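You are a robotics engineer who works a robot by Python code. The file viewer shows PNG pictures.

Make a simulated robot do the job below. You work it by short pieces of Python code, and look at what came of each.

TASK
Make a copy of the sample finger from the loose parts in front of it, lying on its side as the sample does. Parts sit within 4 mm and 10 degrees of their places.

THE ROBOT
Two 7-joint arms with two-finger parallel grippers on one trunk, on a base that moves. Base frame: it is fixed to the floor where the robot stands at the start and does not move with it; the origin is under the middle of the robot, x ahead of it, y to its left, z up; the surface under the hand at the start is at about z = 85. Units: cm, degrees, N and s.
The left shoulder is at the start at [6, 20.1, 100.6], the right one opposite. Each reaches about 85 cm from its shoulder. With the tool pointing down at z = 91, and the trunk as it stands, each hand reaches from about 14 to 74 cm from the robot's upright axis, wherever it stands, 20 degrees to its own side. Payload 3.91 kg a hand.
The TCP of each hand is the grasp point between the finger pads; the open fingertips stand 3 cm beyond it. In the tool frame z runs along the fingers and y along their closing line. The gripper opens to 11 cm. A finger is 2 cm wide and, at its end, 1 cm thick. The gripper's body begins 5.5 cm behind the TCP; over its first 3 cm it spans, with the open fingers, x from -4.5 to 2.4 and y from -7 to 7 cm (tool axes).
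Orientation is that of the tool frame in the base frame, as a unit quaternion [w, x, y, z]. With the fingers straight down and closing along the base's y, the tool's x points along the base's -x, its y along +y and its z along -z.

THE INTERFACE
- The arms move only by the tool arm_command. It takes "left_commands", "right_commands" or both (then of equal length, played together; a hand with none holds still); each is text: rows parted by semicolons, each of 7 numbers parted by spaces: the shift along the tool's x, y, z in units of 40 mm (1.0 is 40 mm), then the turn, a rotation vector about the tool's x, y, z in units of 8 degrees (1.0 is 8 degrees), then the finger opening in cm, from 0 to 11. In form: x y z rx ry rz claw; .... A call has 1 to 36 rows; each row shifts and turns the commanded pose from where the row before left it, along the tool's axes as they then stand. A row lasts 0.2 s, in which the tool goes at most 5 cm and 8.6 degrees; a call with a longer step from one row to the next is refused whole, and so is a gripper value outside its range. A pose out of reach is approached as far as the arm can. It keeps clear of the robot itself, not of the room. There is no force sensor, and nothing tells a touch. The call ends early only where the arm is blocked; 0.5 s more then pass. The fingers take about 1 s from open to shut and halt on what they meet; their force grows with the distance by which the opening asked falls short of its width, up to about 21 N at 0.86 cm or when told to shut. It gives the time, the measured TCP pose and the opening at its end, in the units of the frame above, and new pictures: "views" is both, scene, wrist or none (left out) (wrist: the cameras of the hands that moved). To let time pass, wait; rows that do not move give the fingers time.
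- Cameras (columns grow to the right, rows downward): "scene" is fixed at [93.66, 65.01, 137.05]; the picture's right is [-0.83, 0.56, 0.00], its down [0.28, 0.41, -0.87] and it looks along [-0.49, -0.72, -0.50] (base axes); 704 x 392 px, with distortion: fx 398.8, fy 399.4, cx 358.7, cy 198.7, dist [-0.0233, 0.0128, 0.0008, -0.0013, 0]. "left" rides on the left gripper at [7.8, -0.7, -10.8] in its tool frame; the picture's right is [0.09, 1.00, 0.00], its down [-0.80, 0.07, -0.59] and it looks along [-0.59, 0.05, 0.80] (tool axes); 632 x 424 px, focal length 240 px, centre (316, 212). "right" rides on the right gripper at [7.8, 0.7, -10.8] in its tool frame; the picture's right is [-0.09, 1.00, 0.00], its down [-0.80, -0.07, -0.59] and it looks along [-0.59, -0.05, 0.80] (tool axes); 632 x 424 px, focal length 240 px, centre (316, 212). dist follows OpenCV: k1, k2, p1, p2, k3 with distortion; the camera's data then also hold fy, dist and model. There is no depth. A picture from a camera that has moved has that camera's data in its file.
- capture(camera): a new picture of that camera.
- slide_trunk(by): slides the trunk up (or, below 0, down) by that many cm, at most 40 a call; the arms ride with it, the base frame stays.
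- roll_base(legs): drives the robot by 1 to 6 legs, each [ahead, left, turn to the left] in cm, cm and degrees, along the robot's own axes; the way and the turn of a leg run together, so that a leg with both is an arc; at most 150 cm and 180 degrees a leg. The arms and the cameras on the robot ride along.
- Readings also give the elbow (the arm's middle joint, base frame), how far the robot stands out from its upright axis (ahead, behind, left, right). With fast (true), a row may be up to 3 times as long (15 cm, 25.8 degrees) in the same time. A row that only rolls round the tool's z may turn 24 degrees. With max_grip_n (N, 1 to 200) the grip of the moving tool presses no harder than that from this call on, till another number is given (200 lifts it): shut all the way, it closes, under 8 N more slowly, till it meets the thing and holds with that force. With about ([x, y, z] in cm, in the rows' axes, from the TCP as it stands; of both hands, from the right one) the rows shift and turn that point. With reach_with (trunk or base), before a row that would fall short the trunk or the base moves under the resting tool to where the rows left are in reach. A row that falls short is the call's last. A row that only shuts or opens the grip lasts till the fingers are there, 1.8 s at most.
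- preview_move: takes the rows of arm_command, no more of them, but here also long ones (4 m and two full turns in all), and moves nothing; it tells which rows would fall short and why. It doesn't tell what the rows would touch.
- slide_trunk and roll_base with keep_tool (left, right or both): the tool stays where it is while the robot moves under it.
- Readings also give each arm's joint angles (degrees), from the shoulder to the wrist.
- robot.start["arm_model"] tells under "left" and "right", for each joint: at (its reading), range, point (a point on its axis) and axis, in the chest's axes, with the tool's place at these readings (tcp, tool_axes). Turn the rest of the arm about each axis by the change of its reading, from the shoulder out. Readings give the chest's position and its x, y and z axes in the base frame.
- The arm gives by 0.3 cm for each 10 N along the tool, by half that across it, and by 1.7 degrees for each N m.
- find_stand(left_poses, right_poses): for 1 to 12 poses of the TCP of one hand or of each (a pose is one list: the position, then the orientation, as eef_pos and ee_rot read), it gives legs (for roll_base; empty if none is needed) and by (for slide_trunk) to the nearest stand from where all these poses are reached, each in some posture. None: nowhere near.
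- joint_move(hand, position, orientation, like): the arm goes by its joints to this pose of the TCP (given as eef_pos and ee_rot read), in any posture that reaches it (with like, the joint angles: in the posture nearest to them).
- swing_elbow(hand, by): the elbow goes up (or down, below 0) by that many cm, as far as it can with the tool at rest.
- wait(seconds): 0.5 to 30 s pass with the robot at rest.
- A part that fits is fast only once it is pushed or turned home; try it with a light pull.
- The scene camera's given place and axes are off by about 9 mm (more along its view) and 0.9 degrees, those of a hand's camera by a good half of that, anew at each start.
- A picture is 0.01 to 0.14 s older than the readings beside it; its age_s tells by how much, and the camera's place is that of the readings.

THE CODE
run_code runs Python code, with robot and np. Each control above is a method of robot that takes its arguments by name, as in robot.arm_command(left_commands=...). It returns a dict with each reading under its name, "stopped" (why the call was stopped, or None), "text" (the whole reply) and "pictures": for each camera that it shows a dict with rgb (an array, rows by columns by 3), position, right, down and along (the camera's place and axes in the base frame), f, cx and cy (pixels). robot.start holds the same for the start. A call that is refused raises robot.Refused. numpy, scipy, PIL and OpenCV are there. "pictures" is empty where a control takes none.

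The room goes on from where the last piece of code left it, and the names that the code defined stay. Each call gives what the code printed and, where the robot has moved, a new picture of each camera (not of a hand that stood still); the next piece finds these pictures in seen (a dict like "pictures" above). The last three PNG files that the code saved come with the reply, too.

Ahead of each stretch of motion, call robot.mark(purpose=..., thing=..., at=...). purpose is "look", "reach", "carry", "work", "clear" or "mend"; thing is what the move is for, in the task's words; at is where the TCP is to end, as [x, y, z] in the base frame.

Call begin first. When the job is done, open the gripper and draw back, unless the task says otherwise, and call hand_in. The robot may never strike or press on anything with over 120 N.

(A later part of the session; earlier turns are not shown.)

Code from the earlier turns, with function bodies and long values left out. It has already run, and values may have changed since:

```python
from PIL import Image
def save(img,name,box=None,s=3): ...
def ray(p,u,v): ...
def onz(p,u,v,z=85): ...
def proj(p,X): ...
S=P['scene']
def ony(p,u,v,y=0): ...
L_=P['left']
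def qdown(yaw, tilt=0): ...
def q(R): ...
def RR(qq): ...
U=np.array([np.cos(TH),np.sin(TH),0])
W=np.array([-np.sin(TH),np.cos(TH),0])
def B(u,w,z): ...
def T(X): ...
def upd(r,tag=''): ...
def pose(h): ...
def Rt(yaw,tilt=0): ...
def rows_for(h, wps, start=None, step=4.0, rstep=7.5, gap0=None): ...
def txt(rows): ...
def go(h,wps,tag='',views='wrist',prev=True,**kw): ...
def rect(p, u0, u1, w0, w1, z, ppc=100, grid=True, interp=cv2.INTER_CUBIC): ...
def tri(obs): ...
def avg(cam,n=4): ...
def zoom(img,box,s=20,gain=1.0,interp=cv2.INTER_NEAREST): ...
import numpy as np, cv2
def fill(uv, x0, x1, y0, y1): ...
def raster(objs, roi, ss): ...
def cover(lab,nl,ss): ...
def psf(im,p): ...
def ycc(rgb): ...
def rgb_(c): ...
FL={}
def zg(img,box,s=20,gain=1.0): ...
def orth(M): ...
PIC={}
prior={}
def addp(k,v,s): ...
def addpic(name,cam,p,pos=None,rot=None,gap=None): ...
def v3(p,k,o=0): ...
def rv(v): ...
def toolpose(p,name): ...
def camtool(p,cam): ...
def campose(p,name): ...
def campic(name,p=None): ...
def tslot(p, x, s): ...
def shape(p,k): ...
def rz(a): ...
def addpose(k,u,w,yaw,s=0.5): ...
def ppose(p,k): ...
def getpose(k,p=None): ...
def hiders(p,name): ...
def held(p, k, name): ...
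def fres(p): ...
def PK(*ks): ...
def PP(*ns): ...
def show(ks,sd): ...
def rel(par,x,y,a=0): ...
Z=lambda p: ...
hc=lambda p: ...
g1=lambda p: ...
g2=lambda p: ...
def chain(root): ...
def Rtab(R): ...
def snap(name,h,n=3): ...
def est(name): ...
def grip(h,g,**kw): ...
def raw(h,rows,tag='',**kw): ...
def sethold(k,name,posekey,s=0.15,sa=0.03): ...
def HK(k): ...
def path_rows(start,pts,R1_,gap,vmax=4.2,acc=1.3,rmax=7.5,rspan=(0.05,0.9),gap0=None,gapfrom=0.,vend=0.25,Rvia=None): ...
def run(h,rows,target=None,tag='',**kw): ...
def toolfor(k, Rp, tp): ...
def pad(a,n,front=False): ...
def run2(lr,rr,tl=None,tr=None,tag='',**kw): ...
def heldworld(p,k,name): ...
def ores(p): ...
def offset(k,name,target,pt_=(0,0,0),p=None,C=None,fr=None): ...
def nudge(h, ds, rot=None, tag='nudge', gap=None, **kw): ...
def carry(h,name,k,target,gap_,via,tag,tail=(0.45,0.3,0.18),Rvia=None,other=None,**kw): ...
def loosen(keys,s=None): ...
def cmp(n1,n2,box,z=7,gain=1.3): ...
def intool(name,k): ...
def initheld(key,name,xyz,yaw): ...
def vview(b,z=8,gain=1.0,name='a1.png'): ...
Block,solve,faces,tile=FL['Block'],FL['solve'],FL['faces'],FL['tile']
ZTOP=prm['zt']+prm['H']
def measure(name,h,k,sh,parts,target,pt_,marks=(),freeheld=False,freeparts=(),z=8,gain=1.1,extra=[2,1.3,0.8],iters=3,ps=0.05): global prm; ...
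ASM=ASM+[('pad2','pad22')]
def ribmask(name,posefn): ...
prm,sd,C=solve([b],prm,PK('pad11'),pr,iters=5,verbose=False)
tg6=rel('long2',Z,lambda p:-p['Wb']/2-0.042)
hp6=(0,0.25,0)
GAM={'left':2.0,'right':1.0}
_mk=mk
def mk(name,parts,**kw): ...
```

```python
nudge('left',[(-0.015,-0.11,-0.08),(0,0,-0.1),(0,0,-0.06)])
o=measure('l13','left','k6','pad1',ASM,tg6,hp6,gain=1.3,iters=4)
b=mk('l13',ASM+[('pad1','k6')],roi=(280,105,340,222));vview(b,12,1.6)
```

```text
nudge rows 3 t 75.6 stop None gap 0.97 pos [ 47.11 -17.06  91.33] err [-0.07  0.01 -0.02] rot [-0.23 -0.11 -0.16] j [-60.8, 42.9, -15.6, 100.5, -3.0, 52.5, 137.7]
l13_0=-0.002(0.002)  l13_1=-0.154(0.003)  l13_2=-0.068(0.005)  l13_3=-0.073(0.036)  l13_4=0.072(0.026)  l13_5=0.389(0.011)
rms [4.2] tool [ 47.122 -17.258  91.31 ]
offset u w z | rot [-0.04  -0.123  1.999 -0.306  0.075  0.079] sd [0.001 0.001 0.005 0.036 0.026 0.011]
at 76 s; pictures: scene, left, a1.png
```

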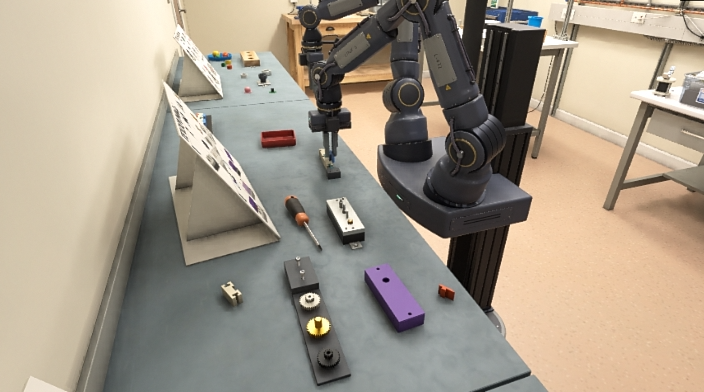

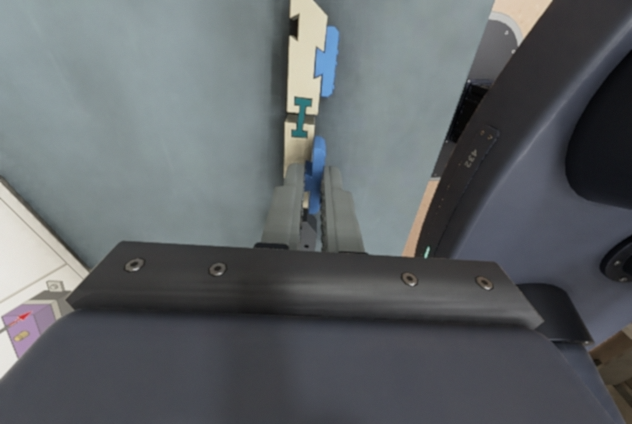

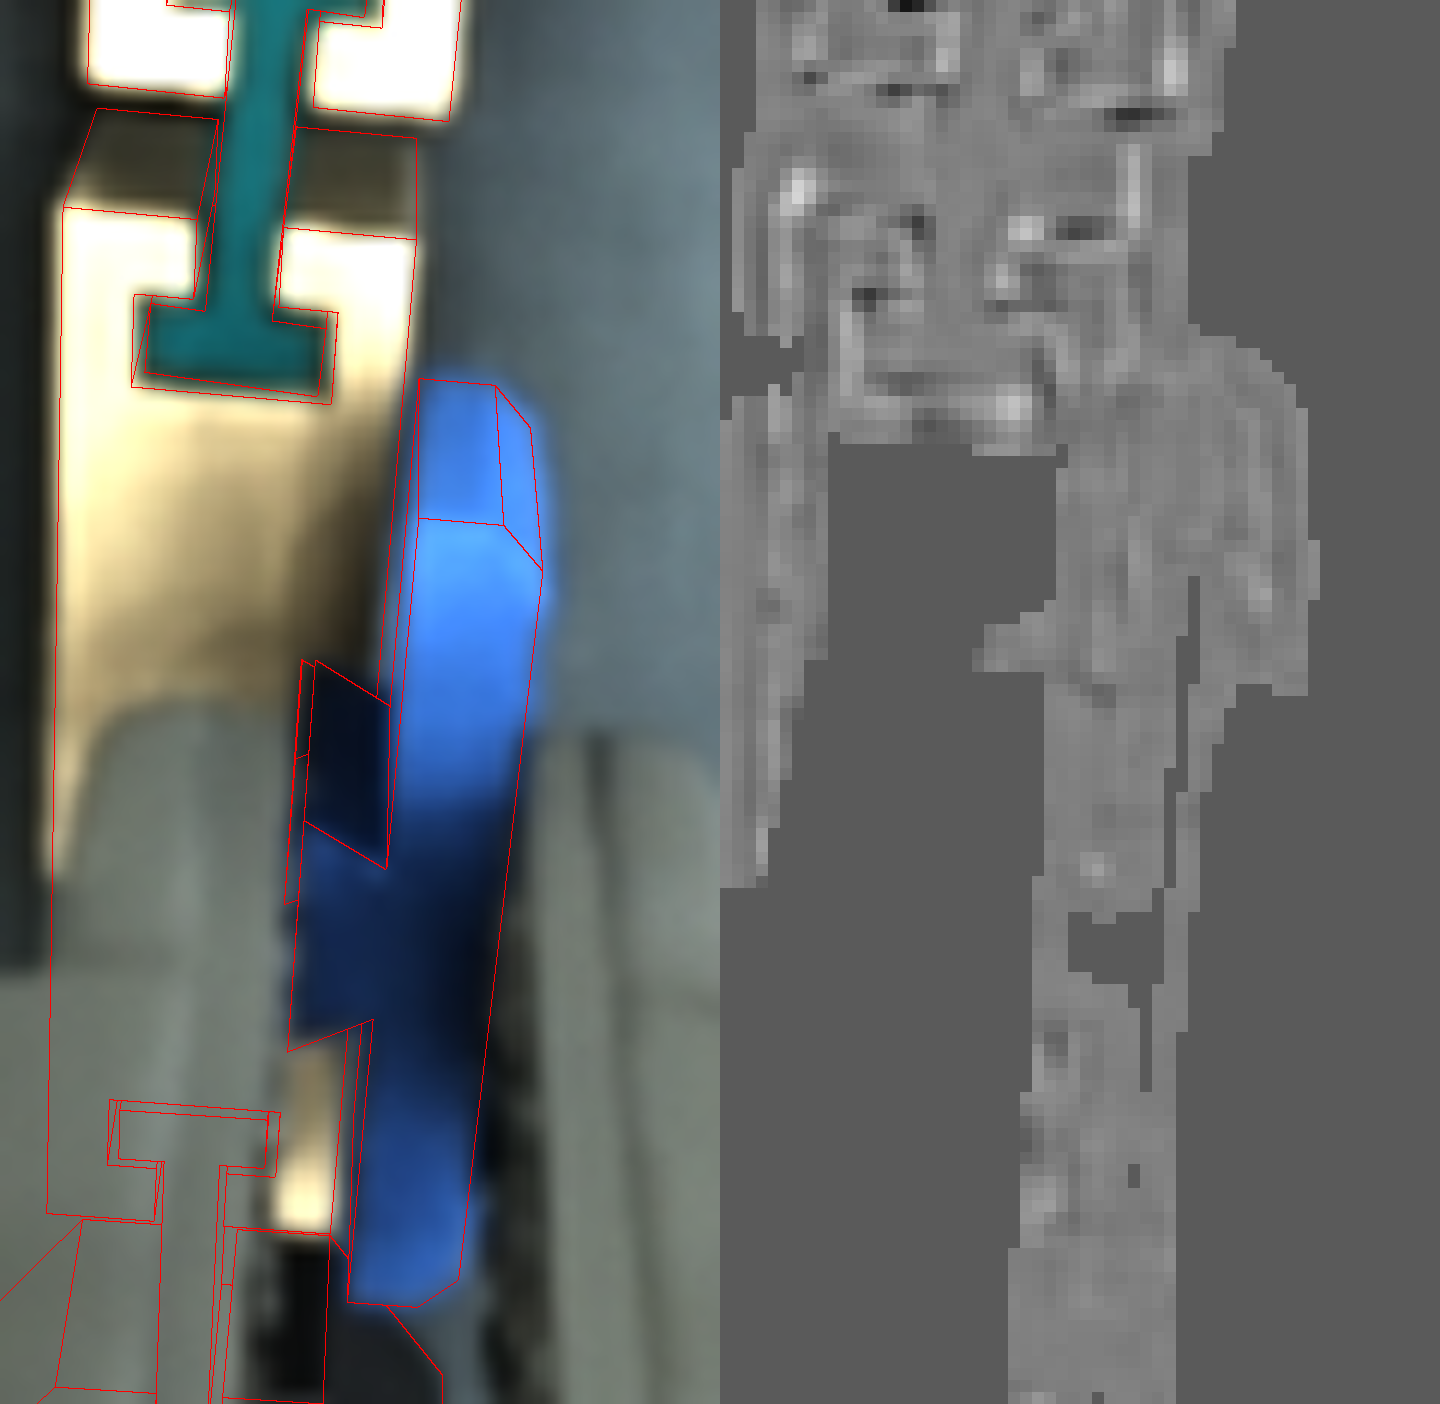

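```python
nudge('left',[(0.01,0.028,0.01),(0.01,0.028,0.01),(0.01,0.024,0),(0,0.015,0)])
o=measure('l14','left','k6','pad1',ASM,tg6,hp6,gain=1.3,iters=4)
```

```text
nudge rows 4 t 76.4 stop None gap 0.97 pos [ 47.09 -17.12  91.37] err [-0.06 -0.15  0.02] rot [0. 0. 0.] j [-60.7, 42.8, -15.6, 100.5, -3.0, 52.6, 137.7]
l14_0=0.033(0.002)  l14_1=-0.074(0.003)  l14_2=-0.170(0.005)  l14_3=-0.163(0.039)  l14_4=0.223(0.027)  l14_5=0.451(0.011)
rms [3.5] tool [ 47.158 -17.181  91.244]
offset u w z | rot [-0.017 -0.051  1.933 -0.381  0.232  0.142] sd [0.001 0.001 0.005 0.039 0.027 0.011]
at 76 s; pictures: scene, a1.png
```

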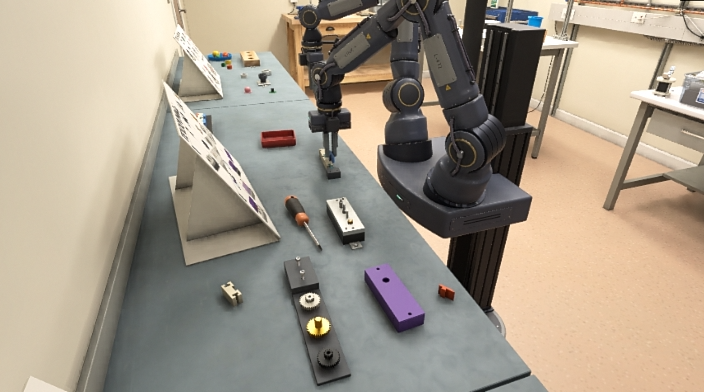

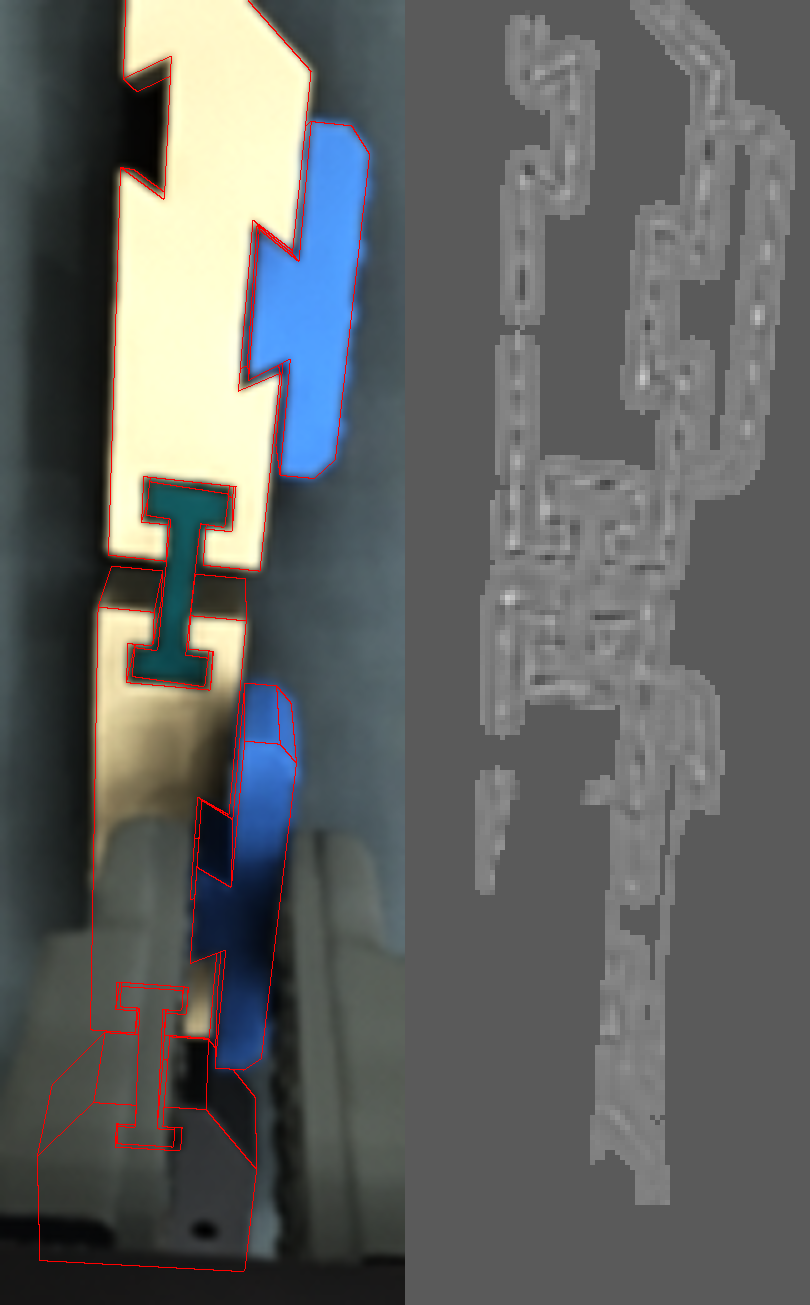

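```python
nudge('left',[(0.005,0.025,0),(0.005,0.02,-0.02),(0,0,-0.07),(0,0,-0.12),(0,0,-0.15)])
o=measure('l15','left','k6','pad1',ASM,tg6,hp6,gain=1.3,iters=4,freeparts=['long2'],ps=0.03)
cmp('l14','l15',(280,105,345,222),7)
```

```text
nudge rows 5 t 77.8 stop None gap 0.97 pos [ 47.14 -17.25  90.89] err [ 0.04 -0.18 -0.12] rot [0. 0. 0.] j [-60.6, 43.2, -15.6, 100.9, -3.0, 51.9, 137.6]
l15_0=0.062(0.002)  l15_1=0.007(0.003)  l15_2=-0.117(0.006)  l15_3=-0.064(0.040)  l15_4=0.367(0.030)  l15_5=0.383(0.013)  long2.u=48.136(0.004)  long2.w=-17.163(0.002)  long2.a=-92.344(0.076)
rms [3.6] tool [ 47.169 -17.122  90.89 ]
offset u w z | rot [ 0.007  0.053  1.578 -0.3    0.338  0.127] sd [0.004 0.003 0.006 0.04  0.03  0.079]
at 78 s; pictures: scene, left, a1.png, a.png
```

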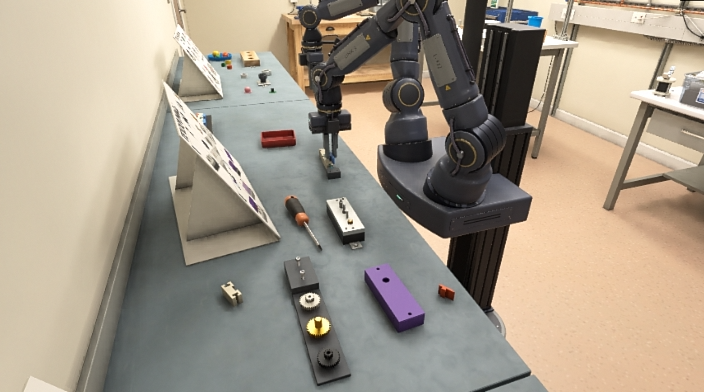

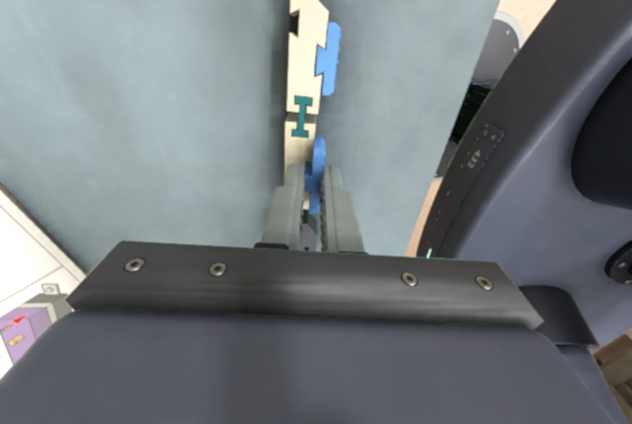

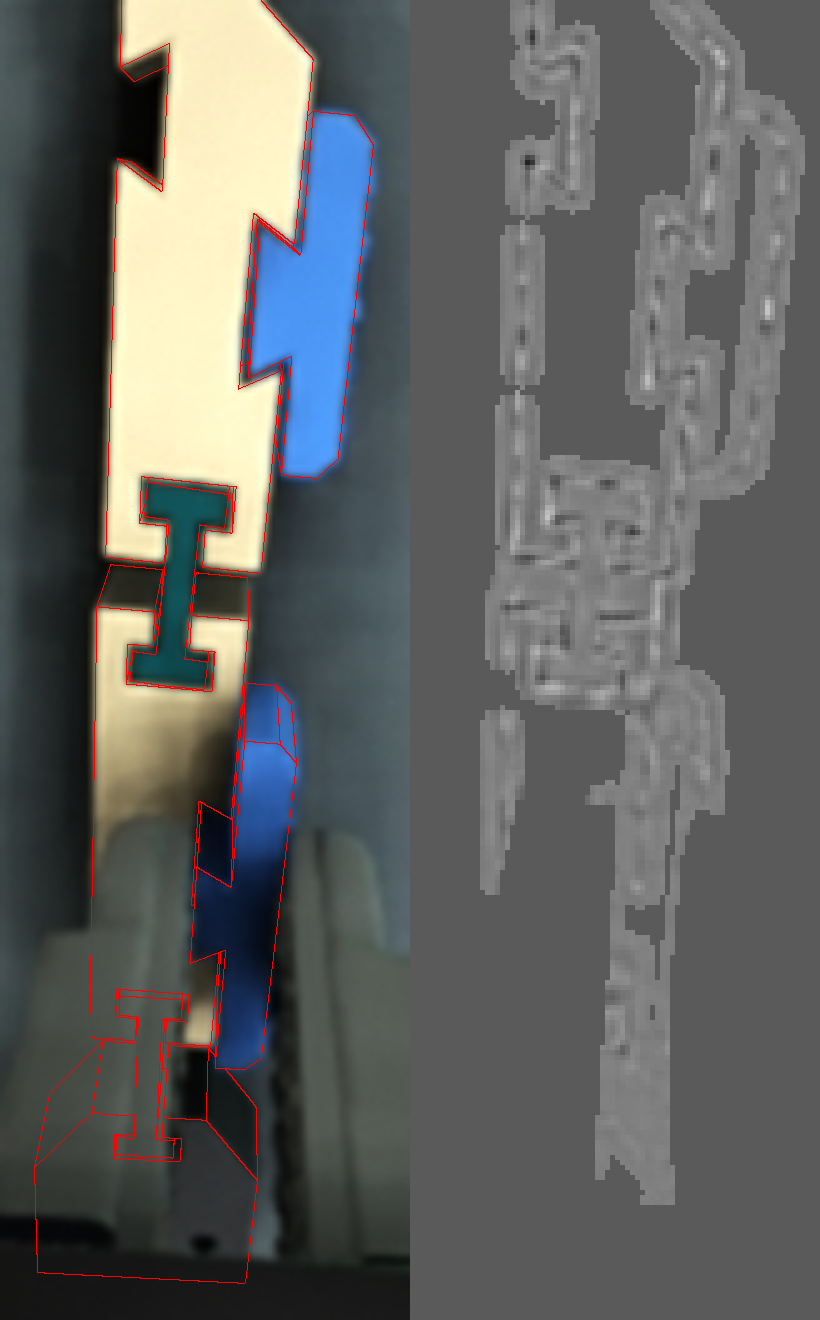

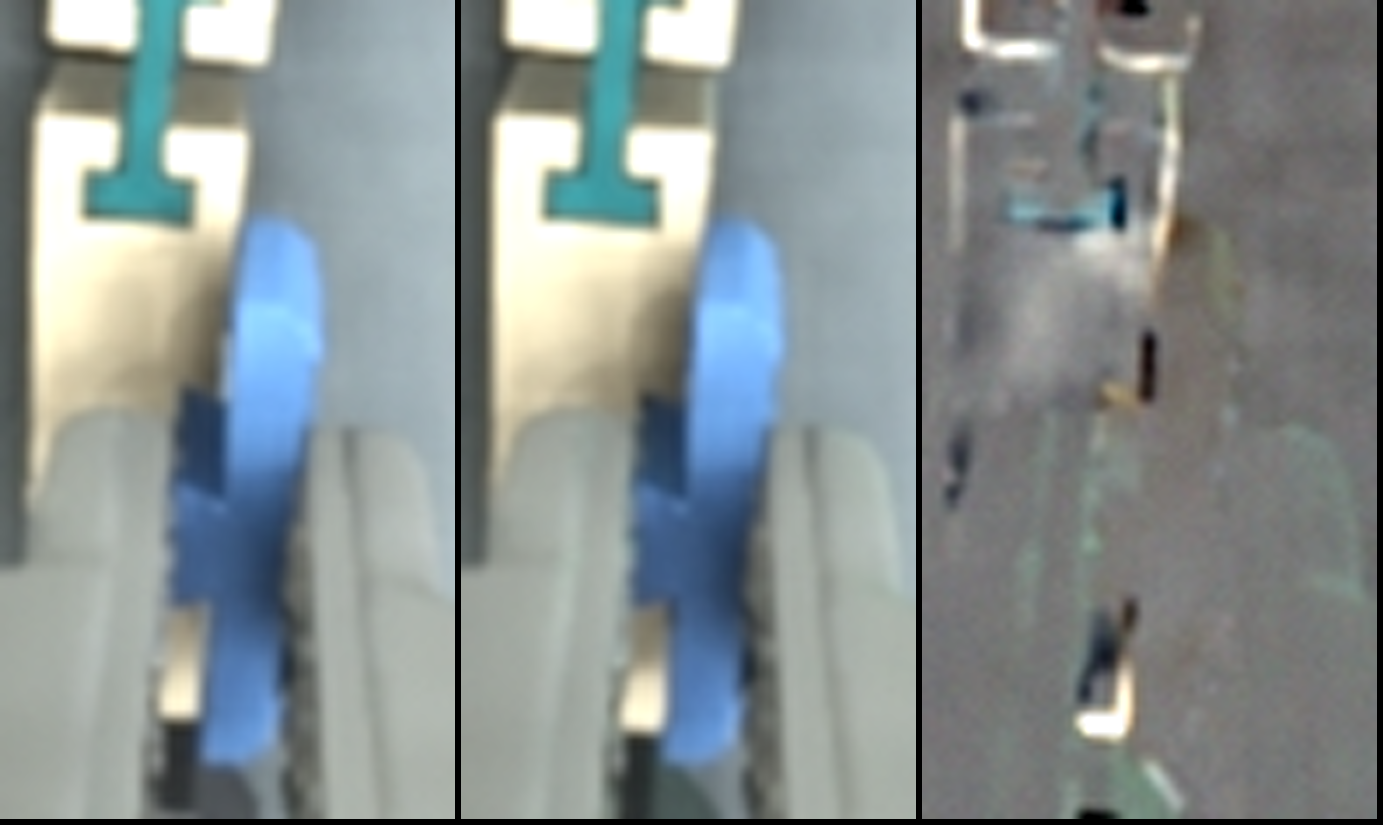

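```python
nudge('left',[(0,-0.015,-0.22),(0,0,-0.27),(0,0,-0.17),(0,0,-0.08)])
robot.mark(purpose='clear',thing='long pad',at=list(pose('left')[0]))
grip('left',2.6)
p=snap('l16','left');p2=snap('r37','right')
Image.fromarray(tile([zoom(p['rgb'],(265,90,365,245),7,1.0,cv2.INTER_CUBIC),zoom(p2['rgb'],(492,100,632,175),8,1.2,cv2.INTER_CUBIC)])).save('b.png')
# the nail, from the start pictures
Image.fromarray(tile([rect(campic('l0'),38,46,37,46,ZTOP,80),zoom(L_['rgb'],(455,172,492,200),20,1.2,cv2.INTER_CUBIC),zoom(S['rgb'],(432,278,462,306),20,1.2,cv2.INTER_CUBIC)],2000)).save('a.png')
```

```text
nudge rows 4 t 78.9 stop None gap 0.97 pos [ 47.   -17.06  90.21] err [-0.14  0.21  0.06] rot [0. 0. 0.] j [-60.4, 43.8, -15.6, 101.4, -2.9, 50.6, 137.5]
grip t 79.7 None gap 2.59 pos [ 47.   -17.08  90.21]
at 80 s; pictures: scene, left, b.png, a.png
```

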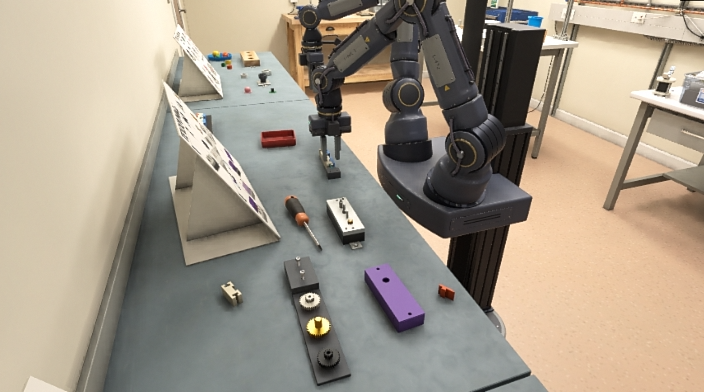

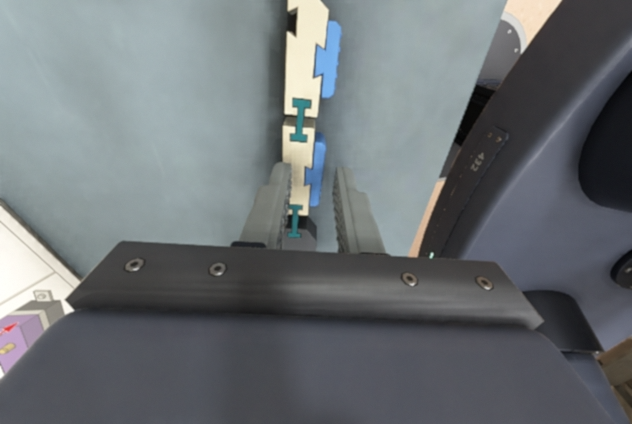

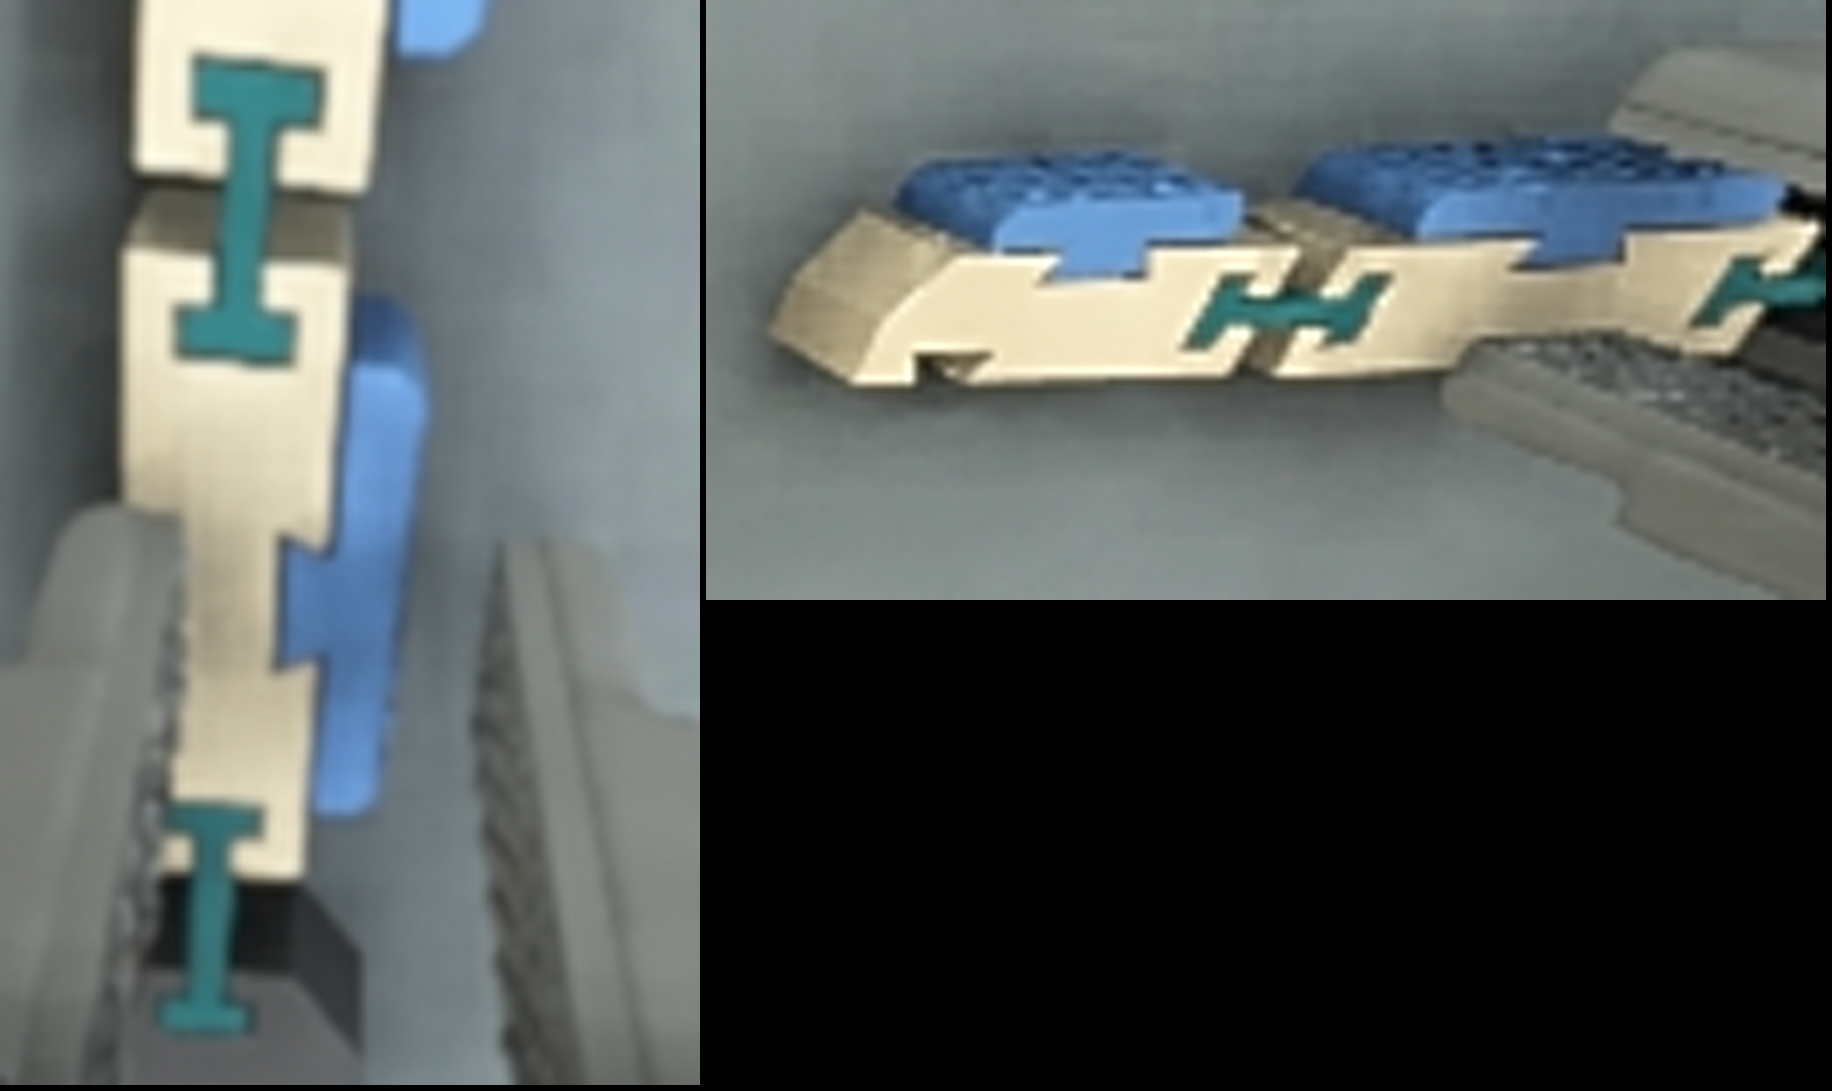

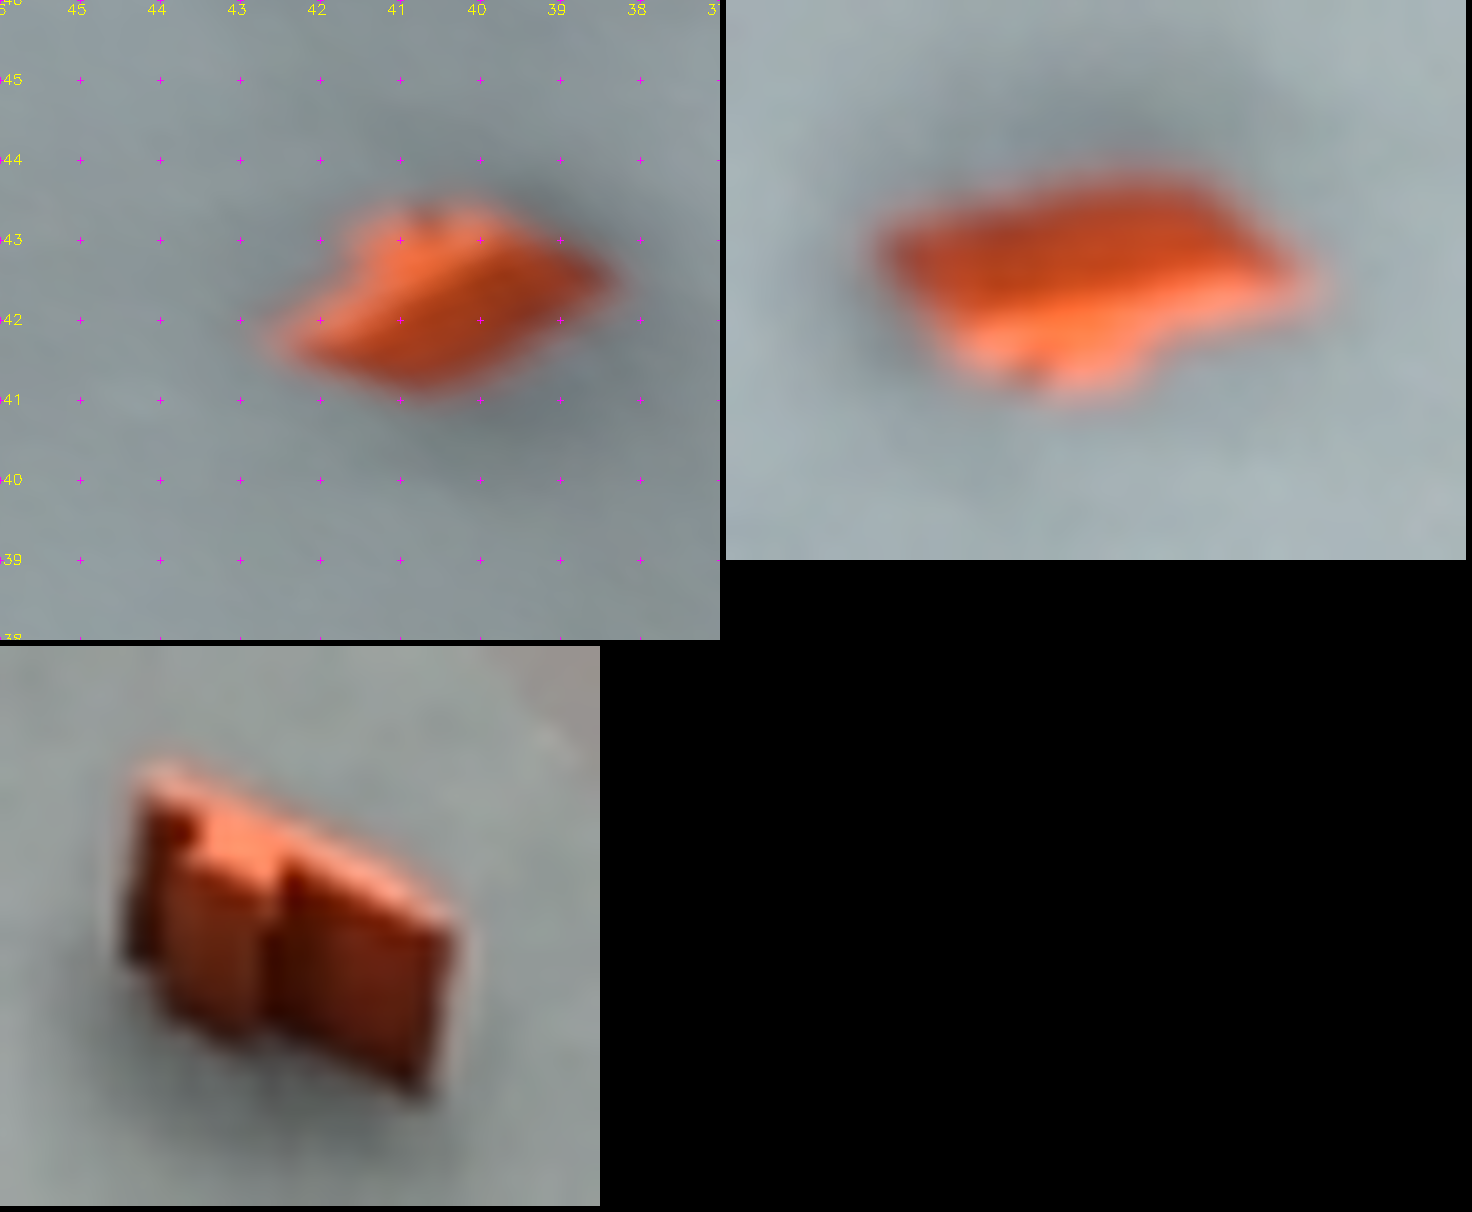

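```python
Rp,tp=tg6(prm);addpose('pad12',tp[0],tp[1],getpose('long2')[2]);addp('pad12.z',prm['zt'],0.3)
ASM=ASM+[('pad1','pad12')]
for i in range(3,6): prior[f'l16_{i}']=(0,0.0025)
b=mk('l16',ASM,ss=4)
prm,sd,C=solve([b],prm,PP('l16'),prior,iters=3,extra=[2,1.2,.7],verbose=False)
fr=PP('l16')+PK('tip2','pad22','long2','pad12','link22')+['pad12.z']
prm,sd,C=solve([b],prm,fr,loosen(fr[6:-1],0.04),iters=4,verbose=False);show(fr,sd)
prm['pad12.z']=prm['zt']
prm.update(qm=0.52,qf=0.95,qd=0.44,Hn=1.92)
addpose('nail0',42.8,40.85,118.7);b=mk('l0',[('nail','nail0')])
prm,sd,C=solve([b],prm,PK('nail0'),prior,iters=6,extra=[1,.6],verbose=False);show(PK('nail0'),sd)
Rp,tp=ppose(prm,'nail0');gp=tp+Rp@[0,0,0];a=getpose('nail0')[2]-180
tl=(B(gp[0],gp[1],ZTOP+2.5),Rt(a));sl=est('l16')
lr=path_rows(sl,[sl[0]+[0,0,2.0]+0.3*W,sl[0]+[0,0,5.5]+6*W-0.5*U,B(44,12,97.5),tl[0]+[0,0,5.5]-5*W,tl[0]+[0,0,2.5],tl[0]],tl[1],3.4,vend=0.3,vmax=4.0,acc=1.5,rmax=8.4,rspan=(0.02,0.96))
robot.mark(purpose='reach',thing='nail',at=list(tl[0]))
r=run('left',lr,tl,'to nail')
if r:
    p=snap('l17','left');b=mk('l17',[('nail','nail0')])
    prm,sd,C=solve([b],prm,PK('nail0'),loosen(PK('nail0')),iters=8,extra=[2.5,2,1.5,1,.6],verbose=False);show(PK('nail0'),sd);intool('l17','nail0')
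    vview(b,16,1.4)
```

```text
l16_0=0.088(0.004)  l16_1=-0.039(0.005)  l16_2=-0.111(0.004)  l16_3=-0.127(0.030)  l16_4=0.202(0.029)  l16_5=0.291(0.018)  tip2.u=47.943(0.004)  tip2.w=-20.826(0.005)  tip2.a=-93.240(0.023)  pad22.u=46.809(0.005)  pad22.w=-23.409(0.005)  pad22.a=-91.744(0.124)  long2.u=48.157(0.004)  long2.w=-17.116(0.005)  long2.a=-92.063(0.034)  pad12.u=47.165(0.006)  pad12.w=-17.100(0.017)  pad12.a=-92.273(0.171)  link22.u=47.997(0.006)  link22.w=-20.523(0.007)  link22.a=-93.446(0.395)  pad12.z=84.951(0.037)
nail0.u=42.790(0.020)  nail0.w=40.968(0.027)  nail0.a=123.670(1.199)
to nail rows 22 t 85.0 stop None gap 3.38 pos [42.9  40.94 89.26] err [ 0.1  -0.02 -0.09] rot [-0.16 -0.43  0.11] j [-1.1, 14.7, -54.6, 109.2, -0.1, 46.2, -107.5]
nail0.u=42.957(0.015)  nail0.w=40.936(0.020)  nail0.a=128.332(0.320)
nail0 in tool [-8.500e-02 -4.000e-03  4.424e+00] yaw -4.65 tilt [-0.39  0.24]
at 85 s; pictures: scene, left, a1.png
```

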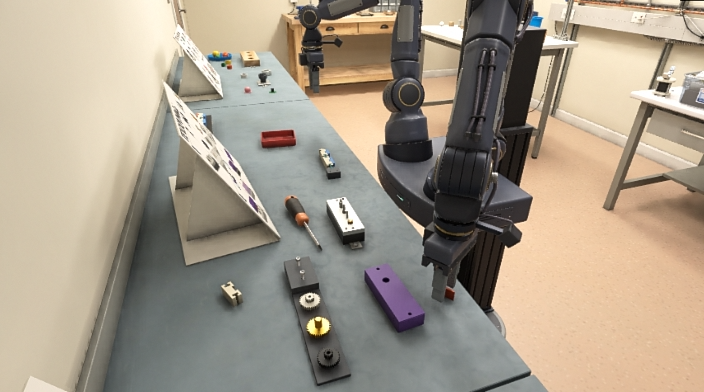

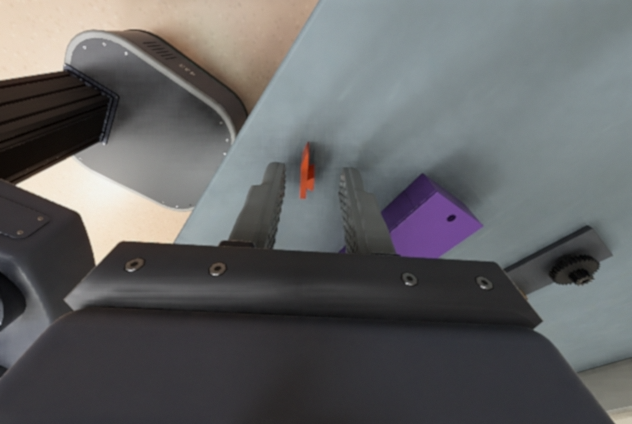

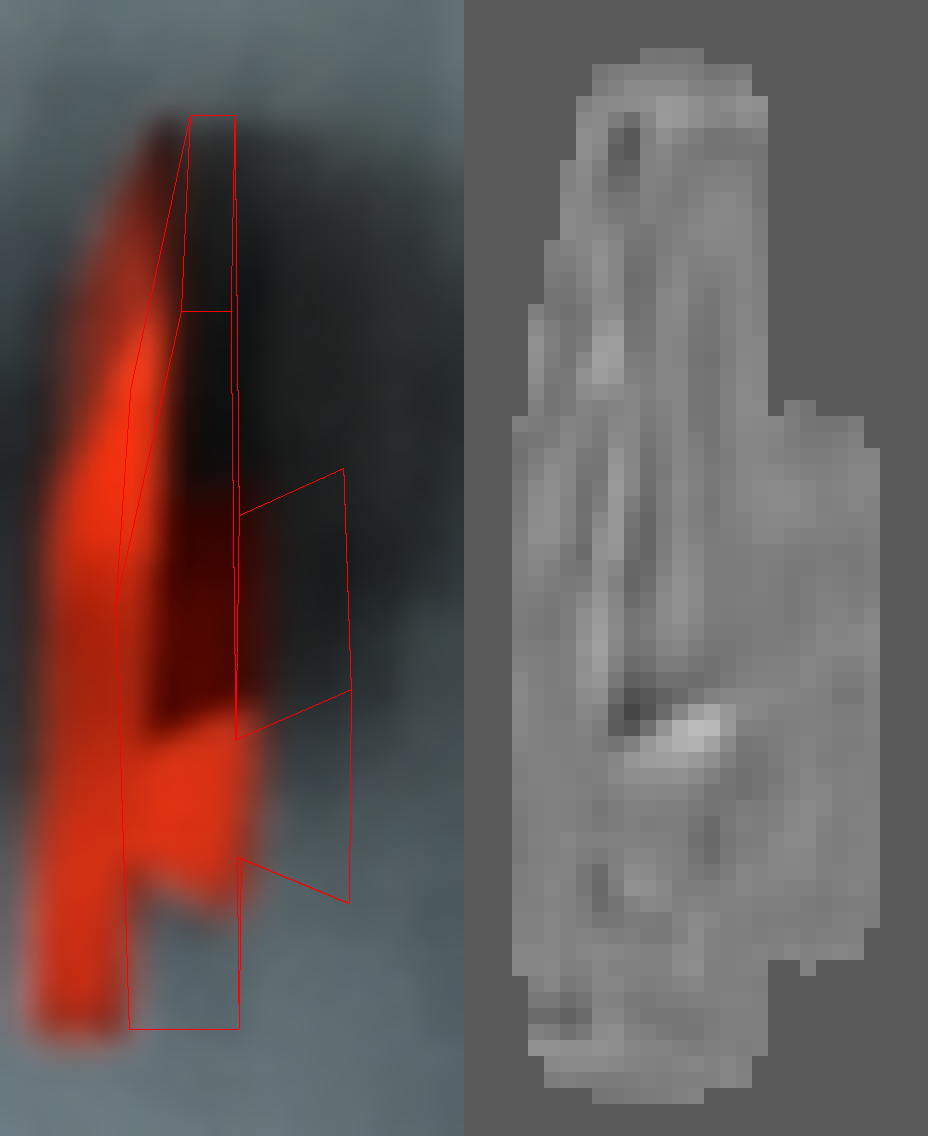

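```python
initheld('nail0','l17',(-0.11,-0.37,4.42),-0.5)
b=mk('l17',[('nail','nail0')])
prm,sd,C=solve([b],prm,PK('nail0'),loosen(PK('nail0')),iters=4,extra=[.8,.5],verbose=False);intool('l17','nail0')
shp=['n1','n2','n3','n4','nt','qm','qf','qd'];pr=loosen(PK('nail0'));pr.update({k:(prm[k],0.04 if k!='n4' else 0.1) for k in shp})
prm,sd,C=solve([b],prm,PK('nail0')+shp,pr,iters=6,verbose=False);show(PK('nail0')+shp,sd);intool('l17','nail0')
vview(b,16,1.4)
```

```text
nail0 in tool [-0.155 -0.374  4.423] yaw 0.08 tilt [-0.39  0.24]
nail0.u=42.681(0.009)  nail0.w=40.680(0.009)  nail0.a=123.657(0.254)  n1=1.090(0.018)  n2=1.986(0.022)  n3=0.133(0.017)  n4=1.050(0.056)  nt=0.397(0.010)  qm=0.537(0.029)  qf=0.961(0.029)  qd=0.423(0.012)
nail0 in tool [-0.145 -0.376  4.423] yaw 0.03 tilt [-0.39  0.24]
at 85 s; pictures: a1.png
```

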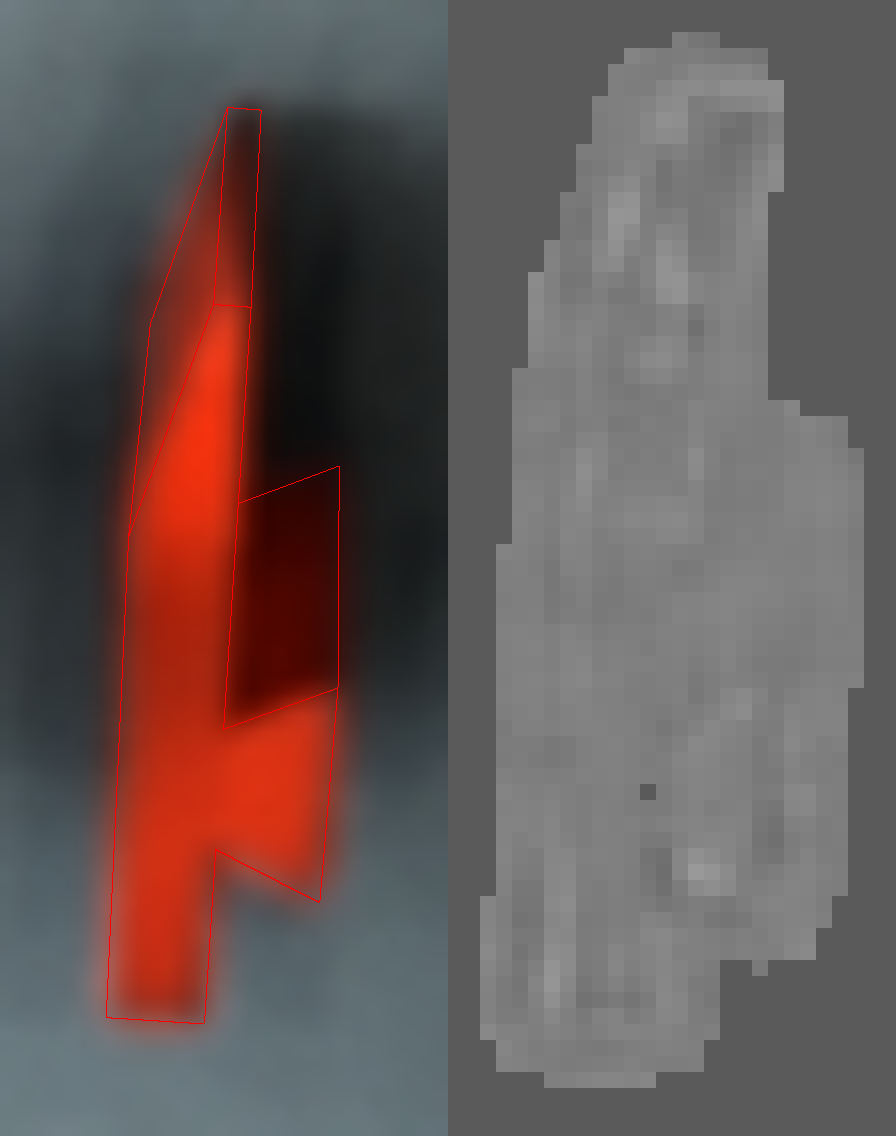

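```python
r=raw('left',[[-0.07/4,-0.2/4,0.02/4,0,0,0,3.4],[-0.04/4,-0.13/4,0.02/4,0,0,0,2.0],[0,0,0,0,0,0,0]],'close')
snap('l18','left')
prm['l18_2']=prm['zt']+((PIC['l18']['t'][2]+PIC['l17']['t'][2]-0.04)/2-85.0)-PIC['l18']['t'][2];print(PIC['l17']['t'],PIC['l18']['t'])
best=[]
for x0 in(-0.15,0.0,0.12):
    initheld('nail1','l18',(x0,-0.01,4.3),0);b=mk('l18',[('nail','nail1')]);pr=loosen(PK('nail1'));pr['nail1.a']=(prm['nail1.a'],0.01)
    p_,sd,C=solve([b],prm,PK('nail1'),pr,iters=5,extra=[.8,.5],verbose=False);b.setup(p_);best.append((b.rms[0],p_));print(b.rms,getpose('nail1',p_))
prm=min(best,key=lambda x:x[0])[1];intool('l18','nail1');vview(b,16,1.6)
```

```text
close t 86.2 None gap 0.74 pos [42.79 40.73 89.33] moved(tool) [-0.12  -0.201 -0.07 ] [ 0.16  0.03 -0.  ] j [-1.5, 14.3, -54.8, 109.7, -0.6, 46.0, -107.1]
[42.88166929 41.02449552 89.33302717] [42.78673882 40.80049727 89.32959969]
[2.313596708375491, 0.65068946349788, 1.280941479663838] [ 42.74604861  40.83135493 123.81489784]
[2.311912002457847, 0.6491808992042138, 1.2780007239487952] [ 42.74625508  40.83139992 123.82247502]
[2.3118347240568977, 0.650260781598661, 1.280368428703057] [ 42.74629741  40.83189253 123.82988881]
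nail1 in tool [ 0.075 -0.028  4.311] yaw -0.12 tilt [-0.35  0.15]
at 86 s; pictures: scene, left, a1.png
```

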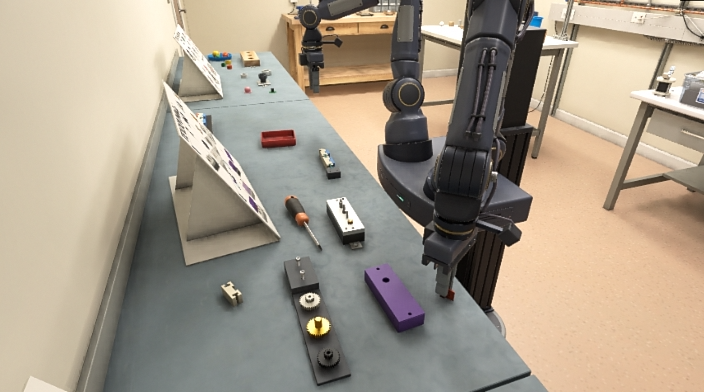

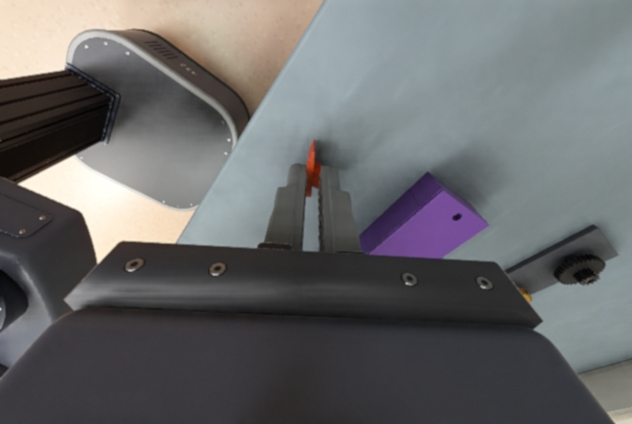

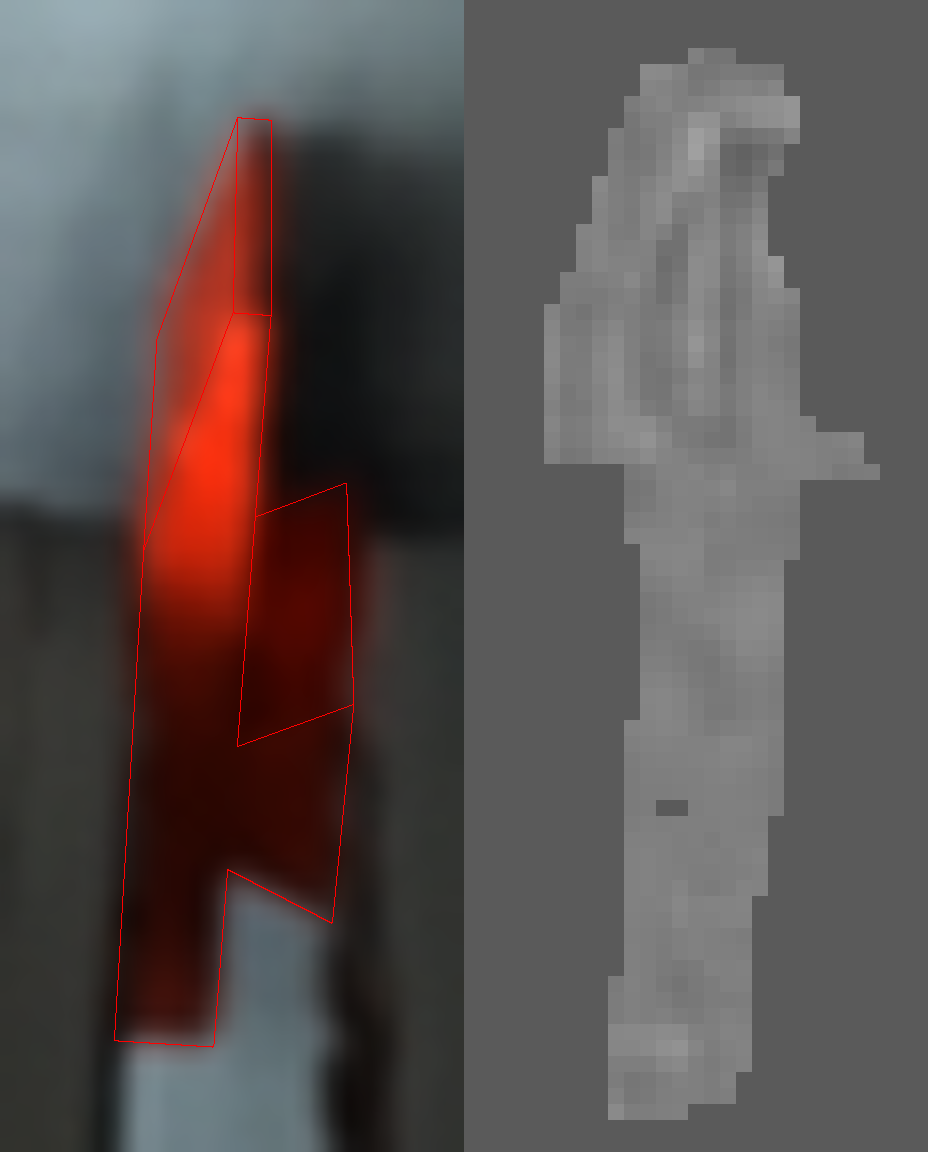

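```python
sethold('k7','l18','nail1')
tg7=rel('tip2',lambda p:p['xn'],lambda p:p['Wb']/2+0.04);hp7=(0,-0.25,0)
lr,tl=carry('left','l18','k7',tg7,0.85,lambda a,b:[a+[0,0,2.6]-0.2*W,a+[0,0,7.0]+0.5*U-6*W,B(45,10,98.5),b+[0,0,3.4]+7*W-0.7*U,b+[0,0,0.9]+0.8*W],'',vmax=3.8,acc=1.4,rspan=(0.035,0.97))
robot.mark(purpose='carry',thing='nail',at=list(tl[0]-[0,0,1.9]))
r=run('left',lr,tl,'carry nail')
if r:
    snap('r38','right')
    snap('l19','left')
    for i,v in enumerate((0.07,-0.09,-0.1)): prm[f'l19_{i}']=v
    o=measure('l19','left','k7','nail',ASM,tg7,hp7,gain=1.3,iters=4,z=12)
    save(PIC['r38']['img'].astype(np.uint8),'b.png',(480,90,632,190),10)
```

```text
carry nail rows 26 t 92.4 stop None gap 0.74 pos [ 48.31 -24.95  91.86] err [-0.33 -0.1  -0.15] rot [ 0.52  0.04 -0.22] j [-64.4, 53.6, -15.7, 83.4, 0.3, 60.9, 138.9]
l19_0=0.114(0.010)  l19_1=-0.149(0.011)  l19_2=-0.126(0.011)  l19_3=-0.073(0.078)  l19_4=-0.209(0.099)  l19_5=0.200(0.054)
rms [3.4] tool [ 48.398 -25.093  91.765]
offset u w z | rot [-0.227 -0.218  2.543  0.382 -0.185  0.034] sd [0.004 0.008 0.011 0.078 0.099 0.054]
at 92 s; pictures: scene, left, a1.png, b.png
```

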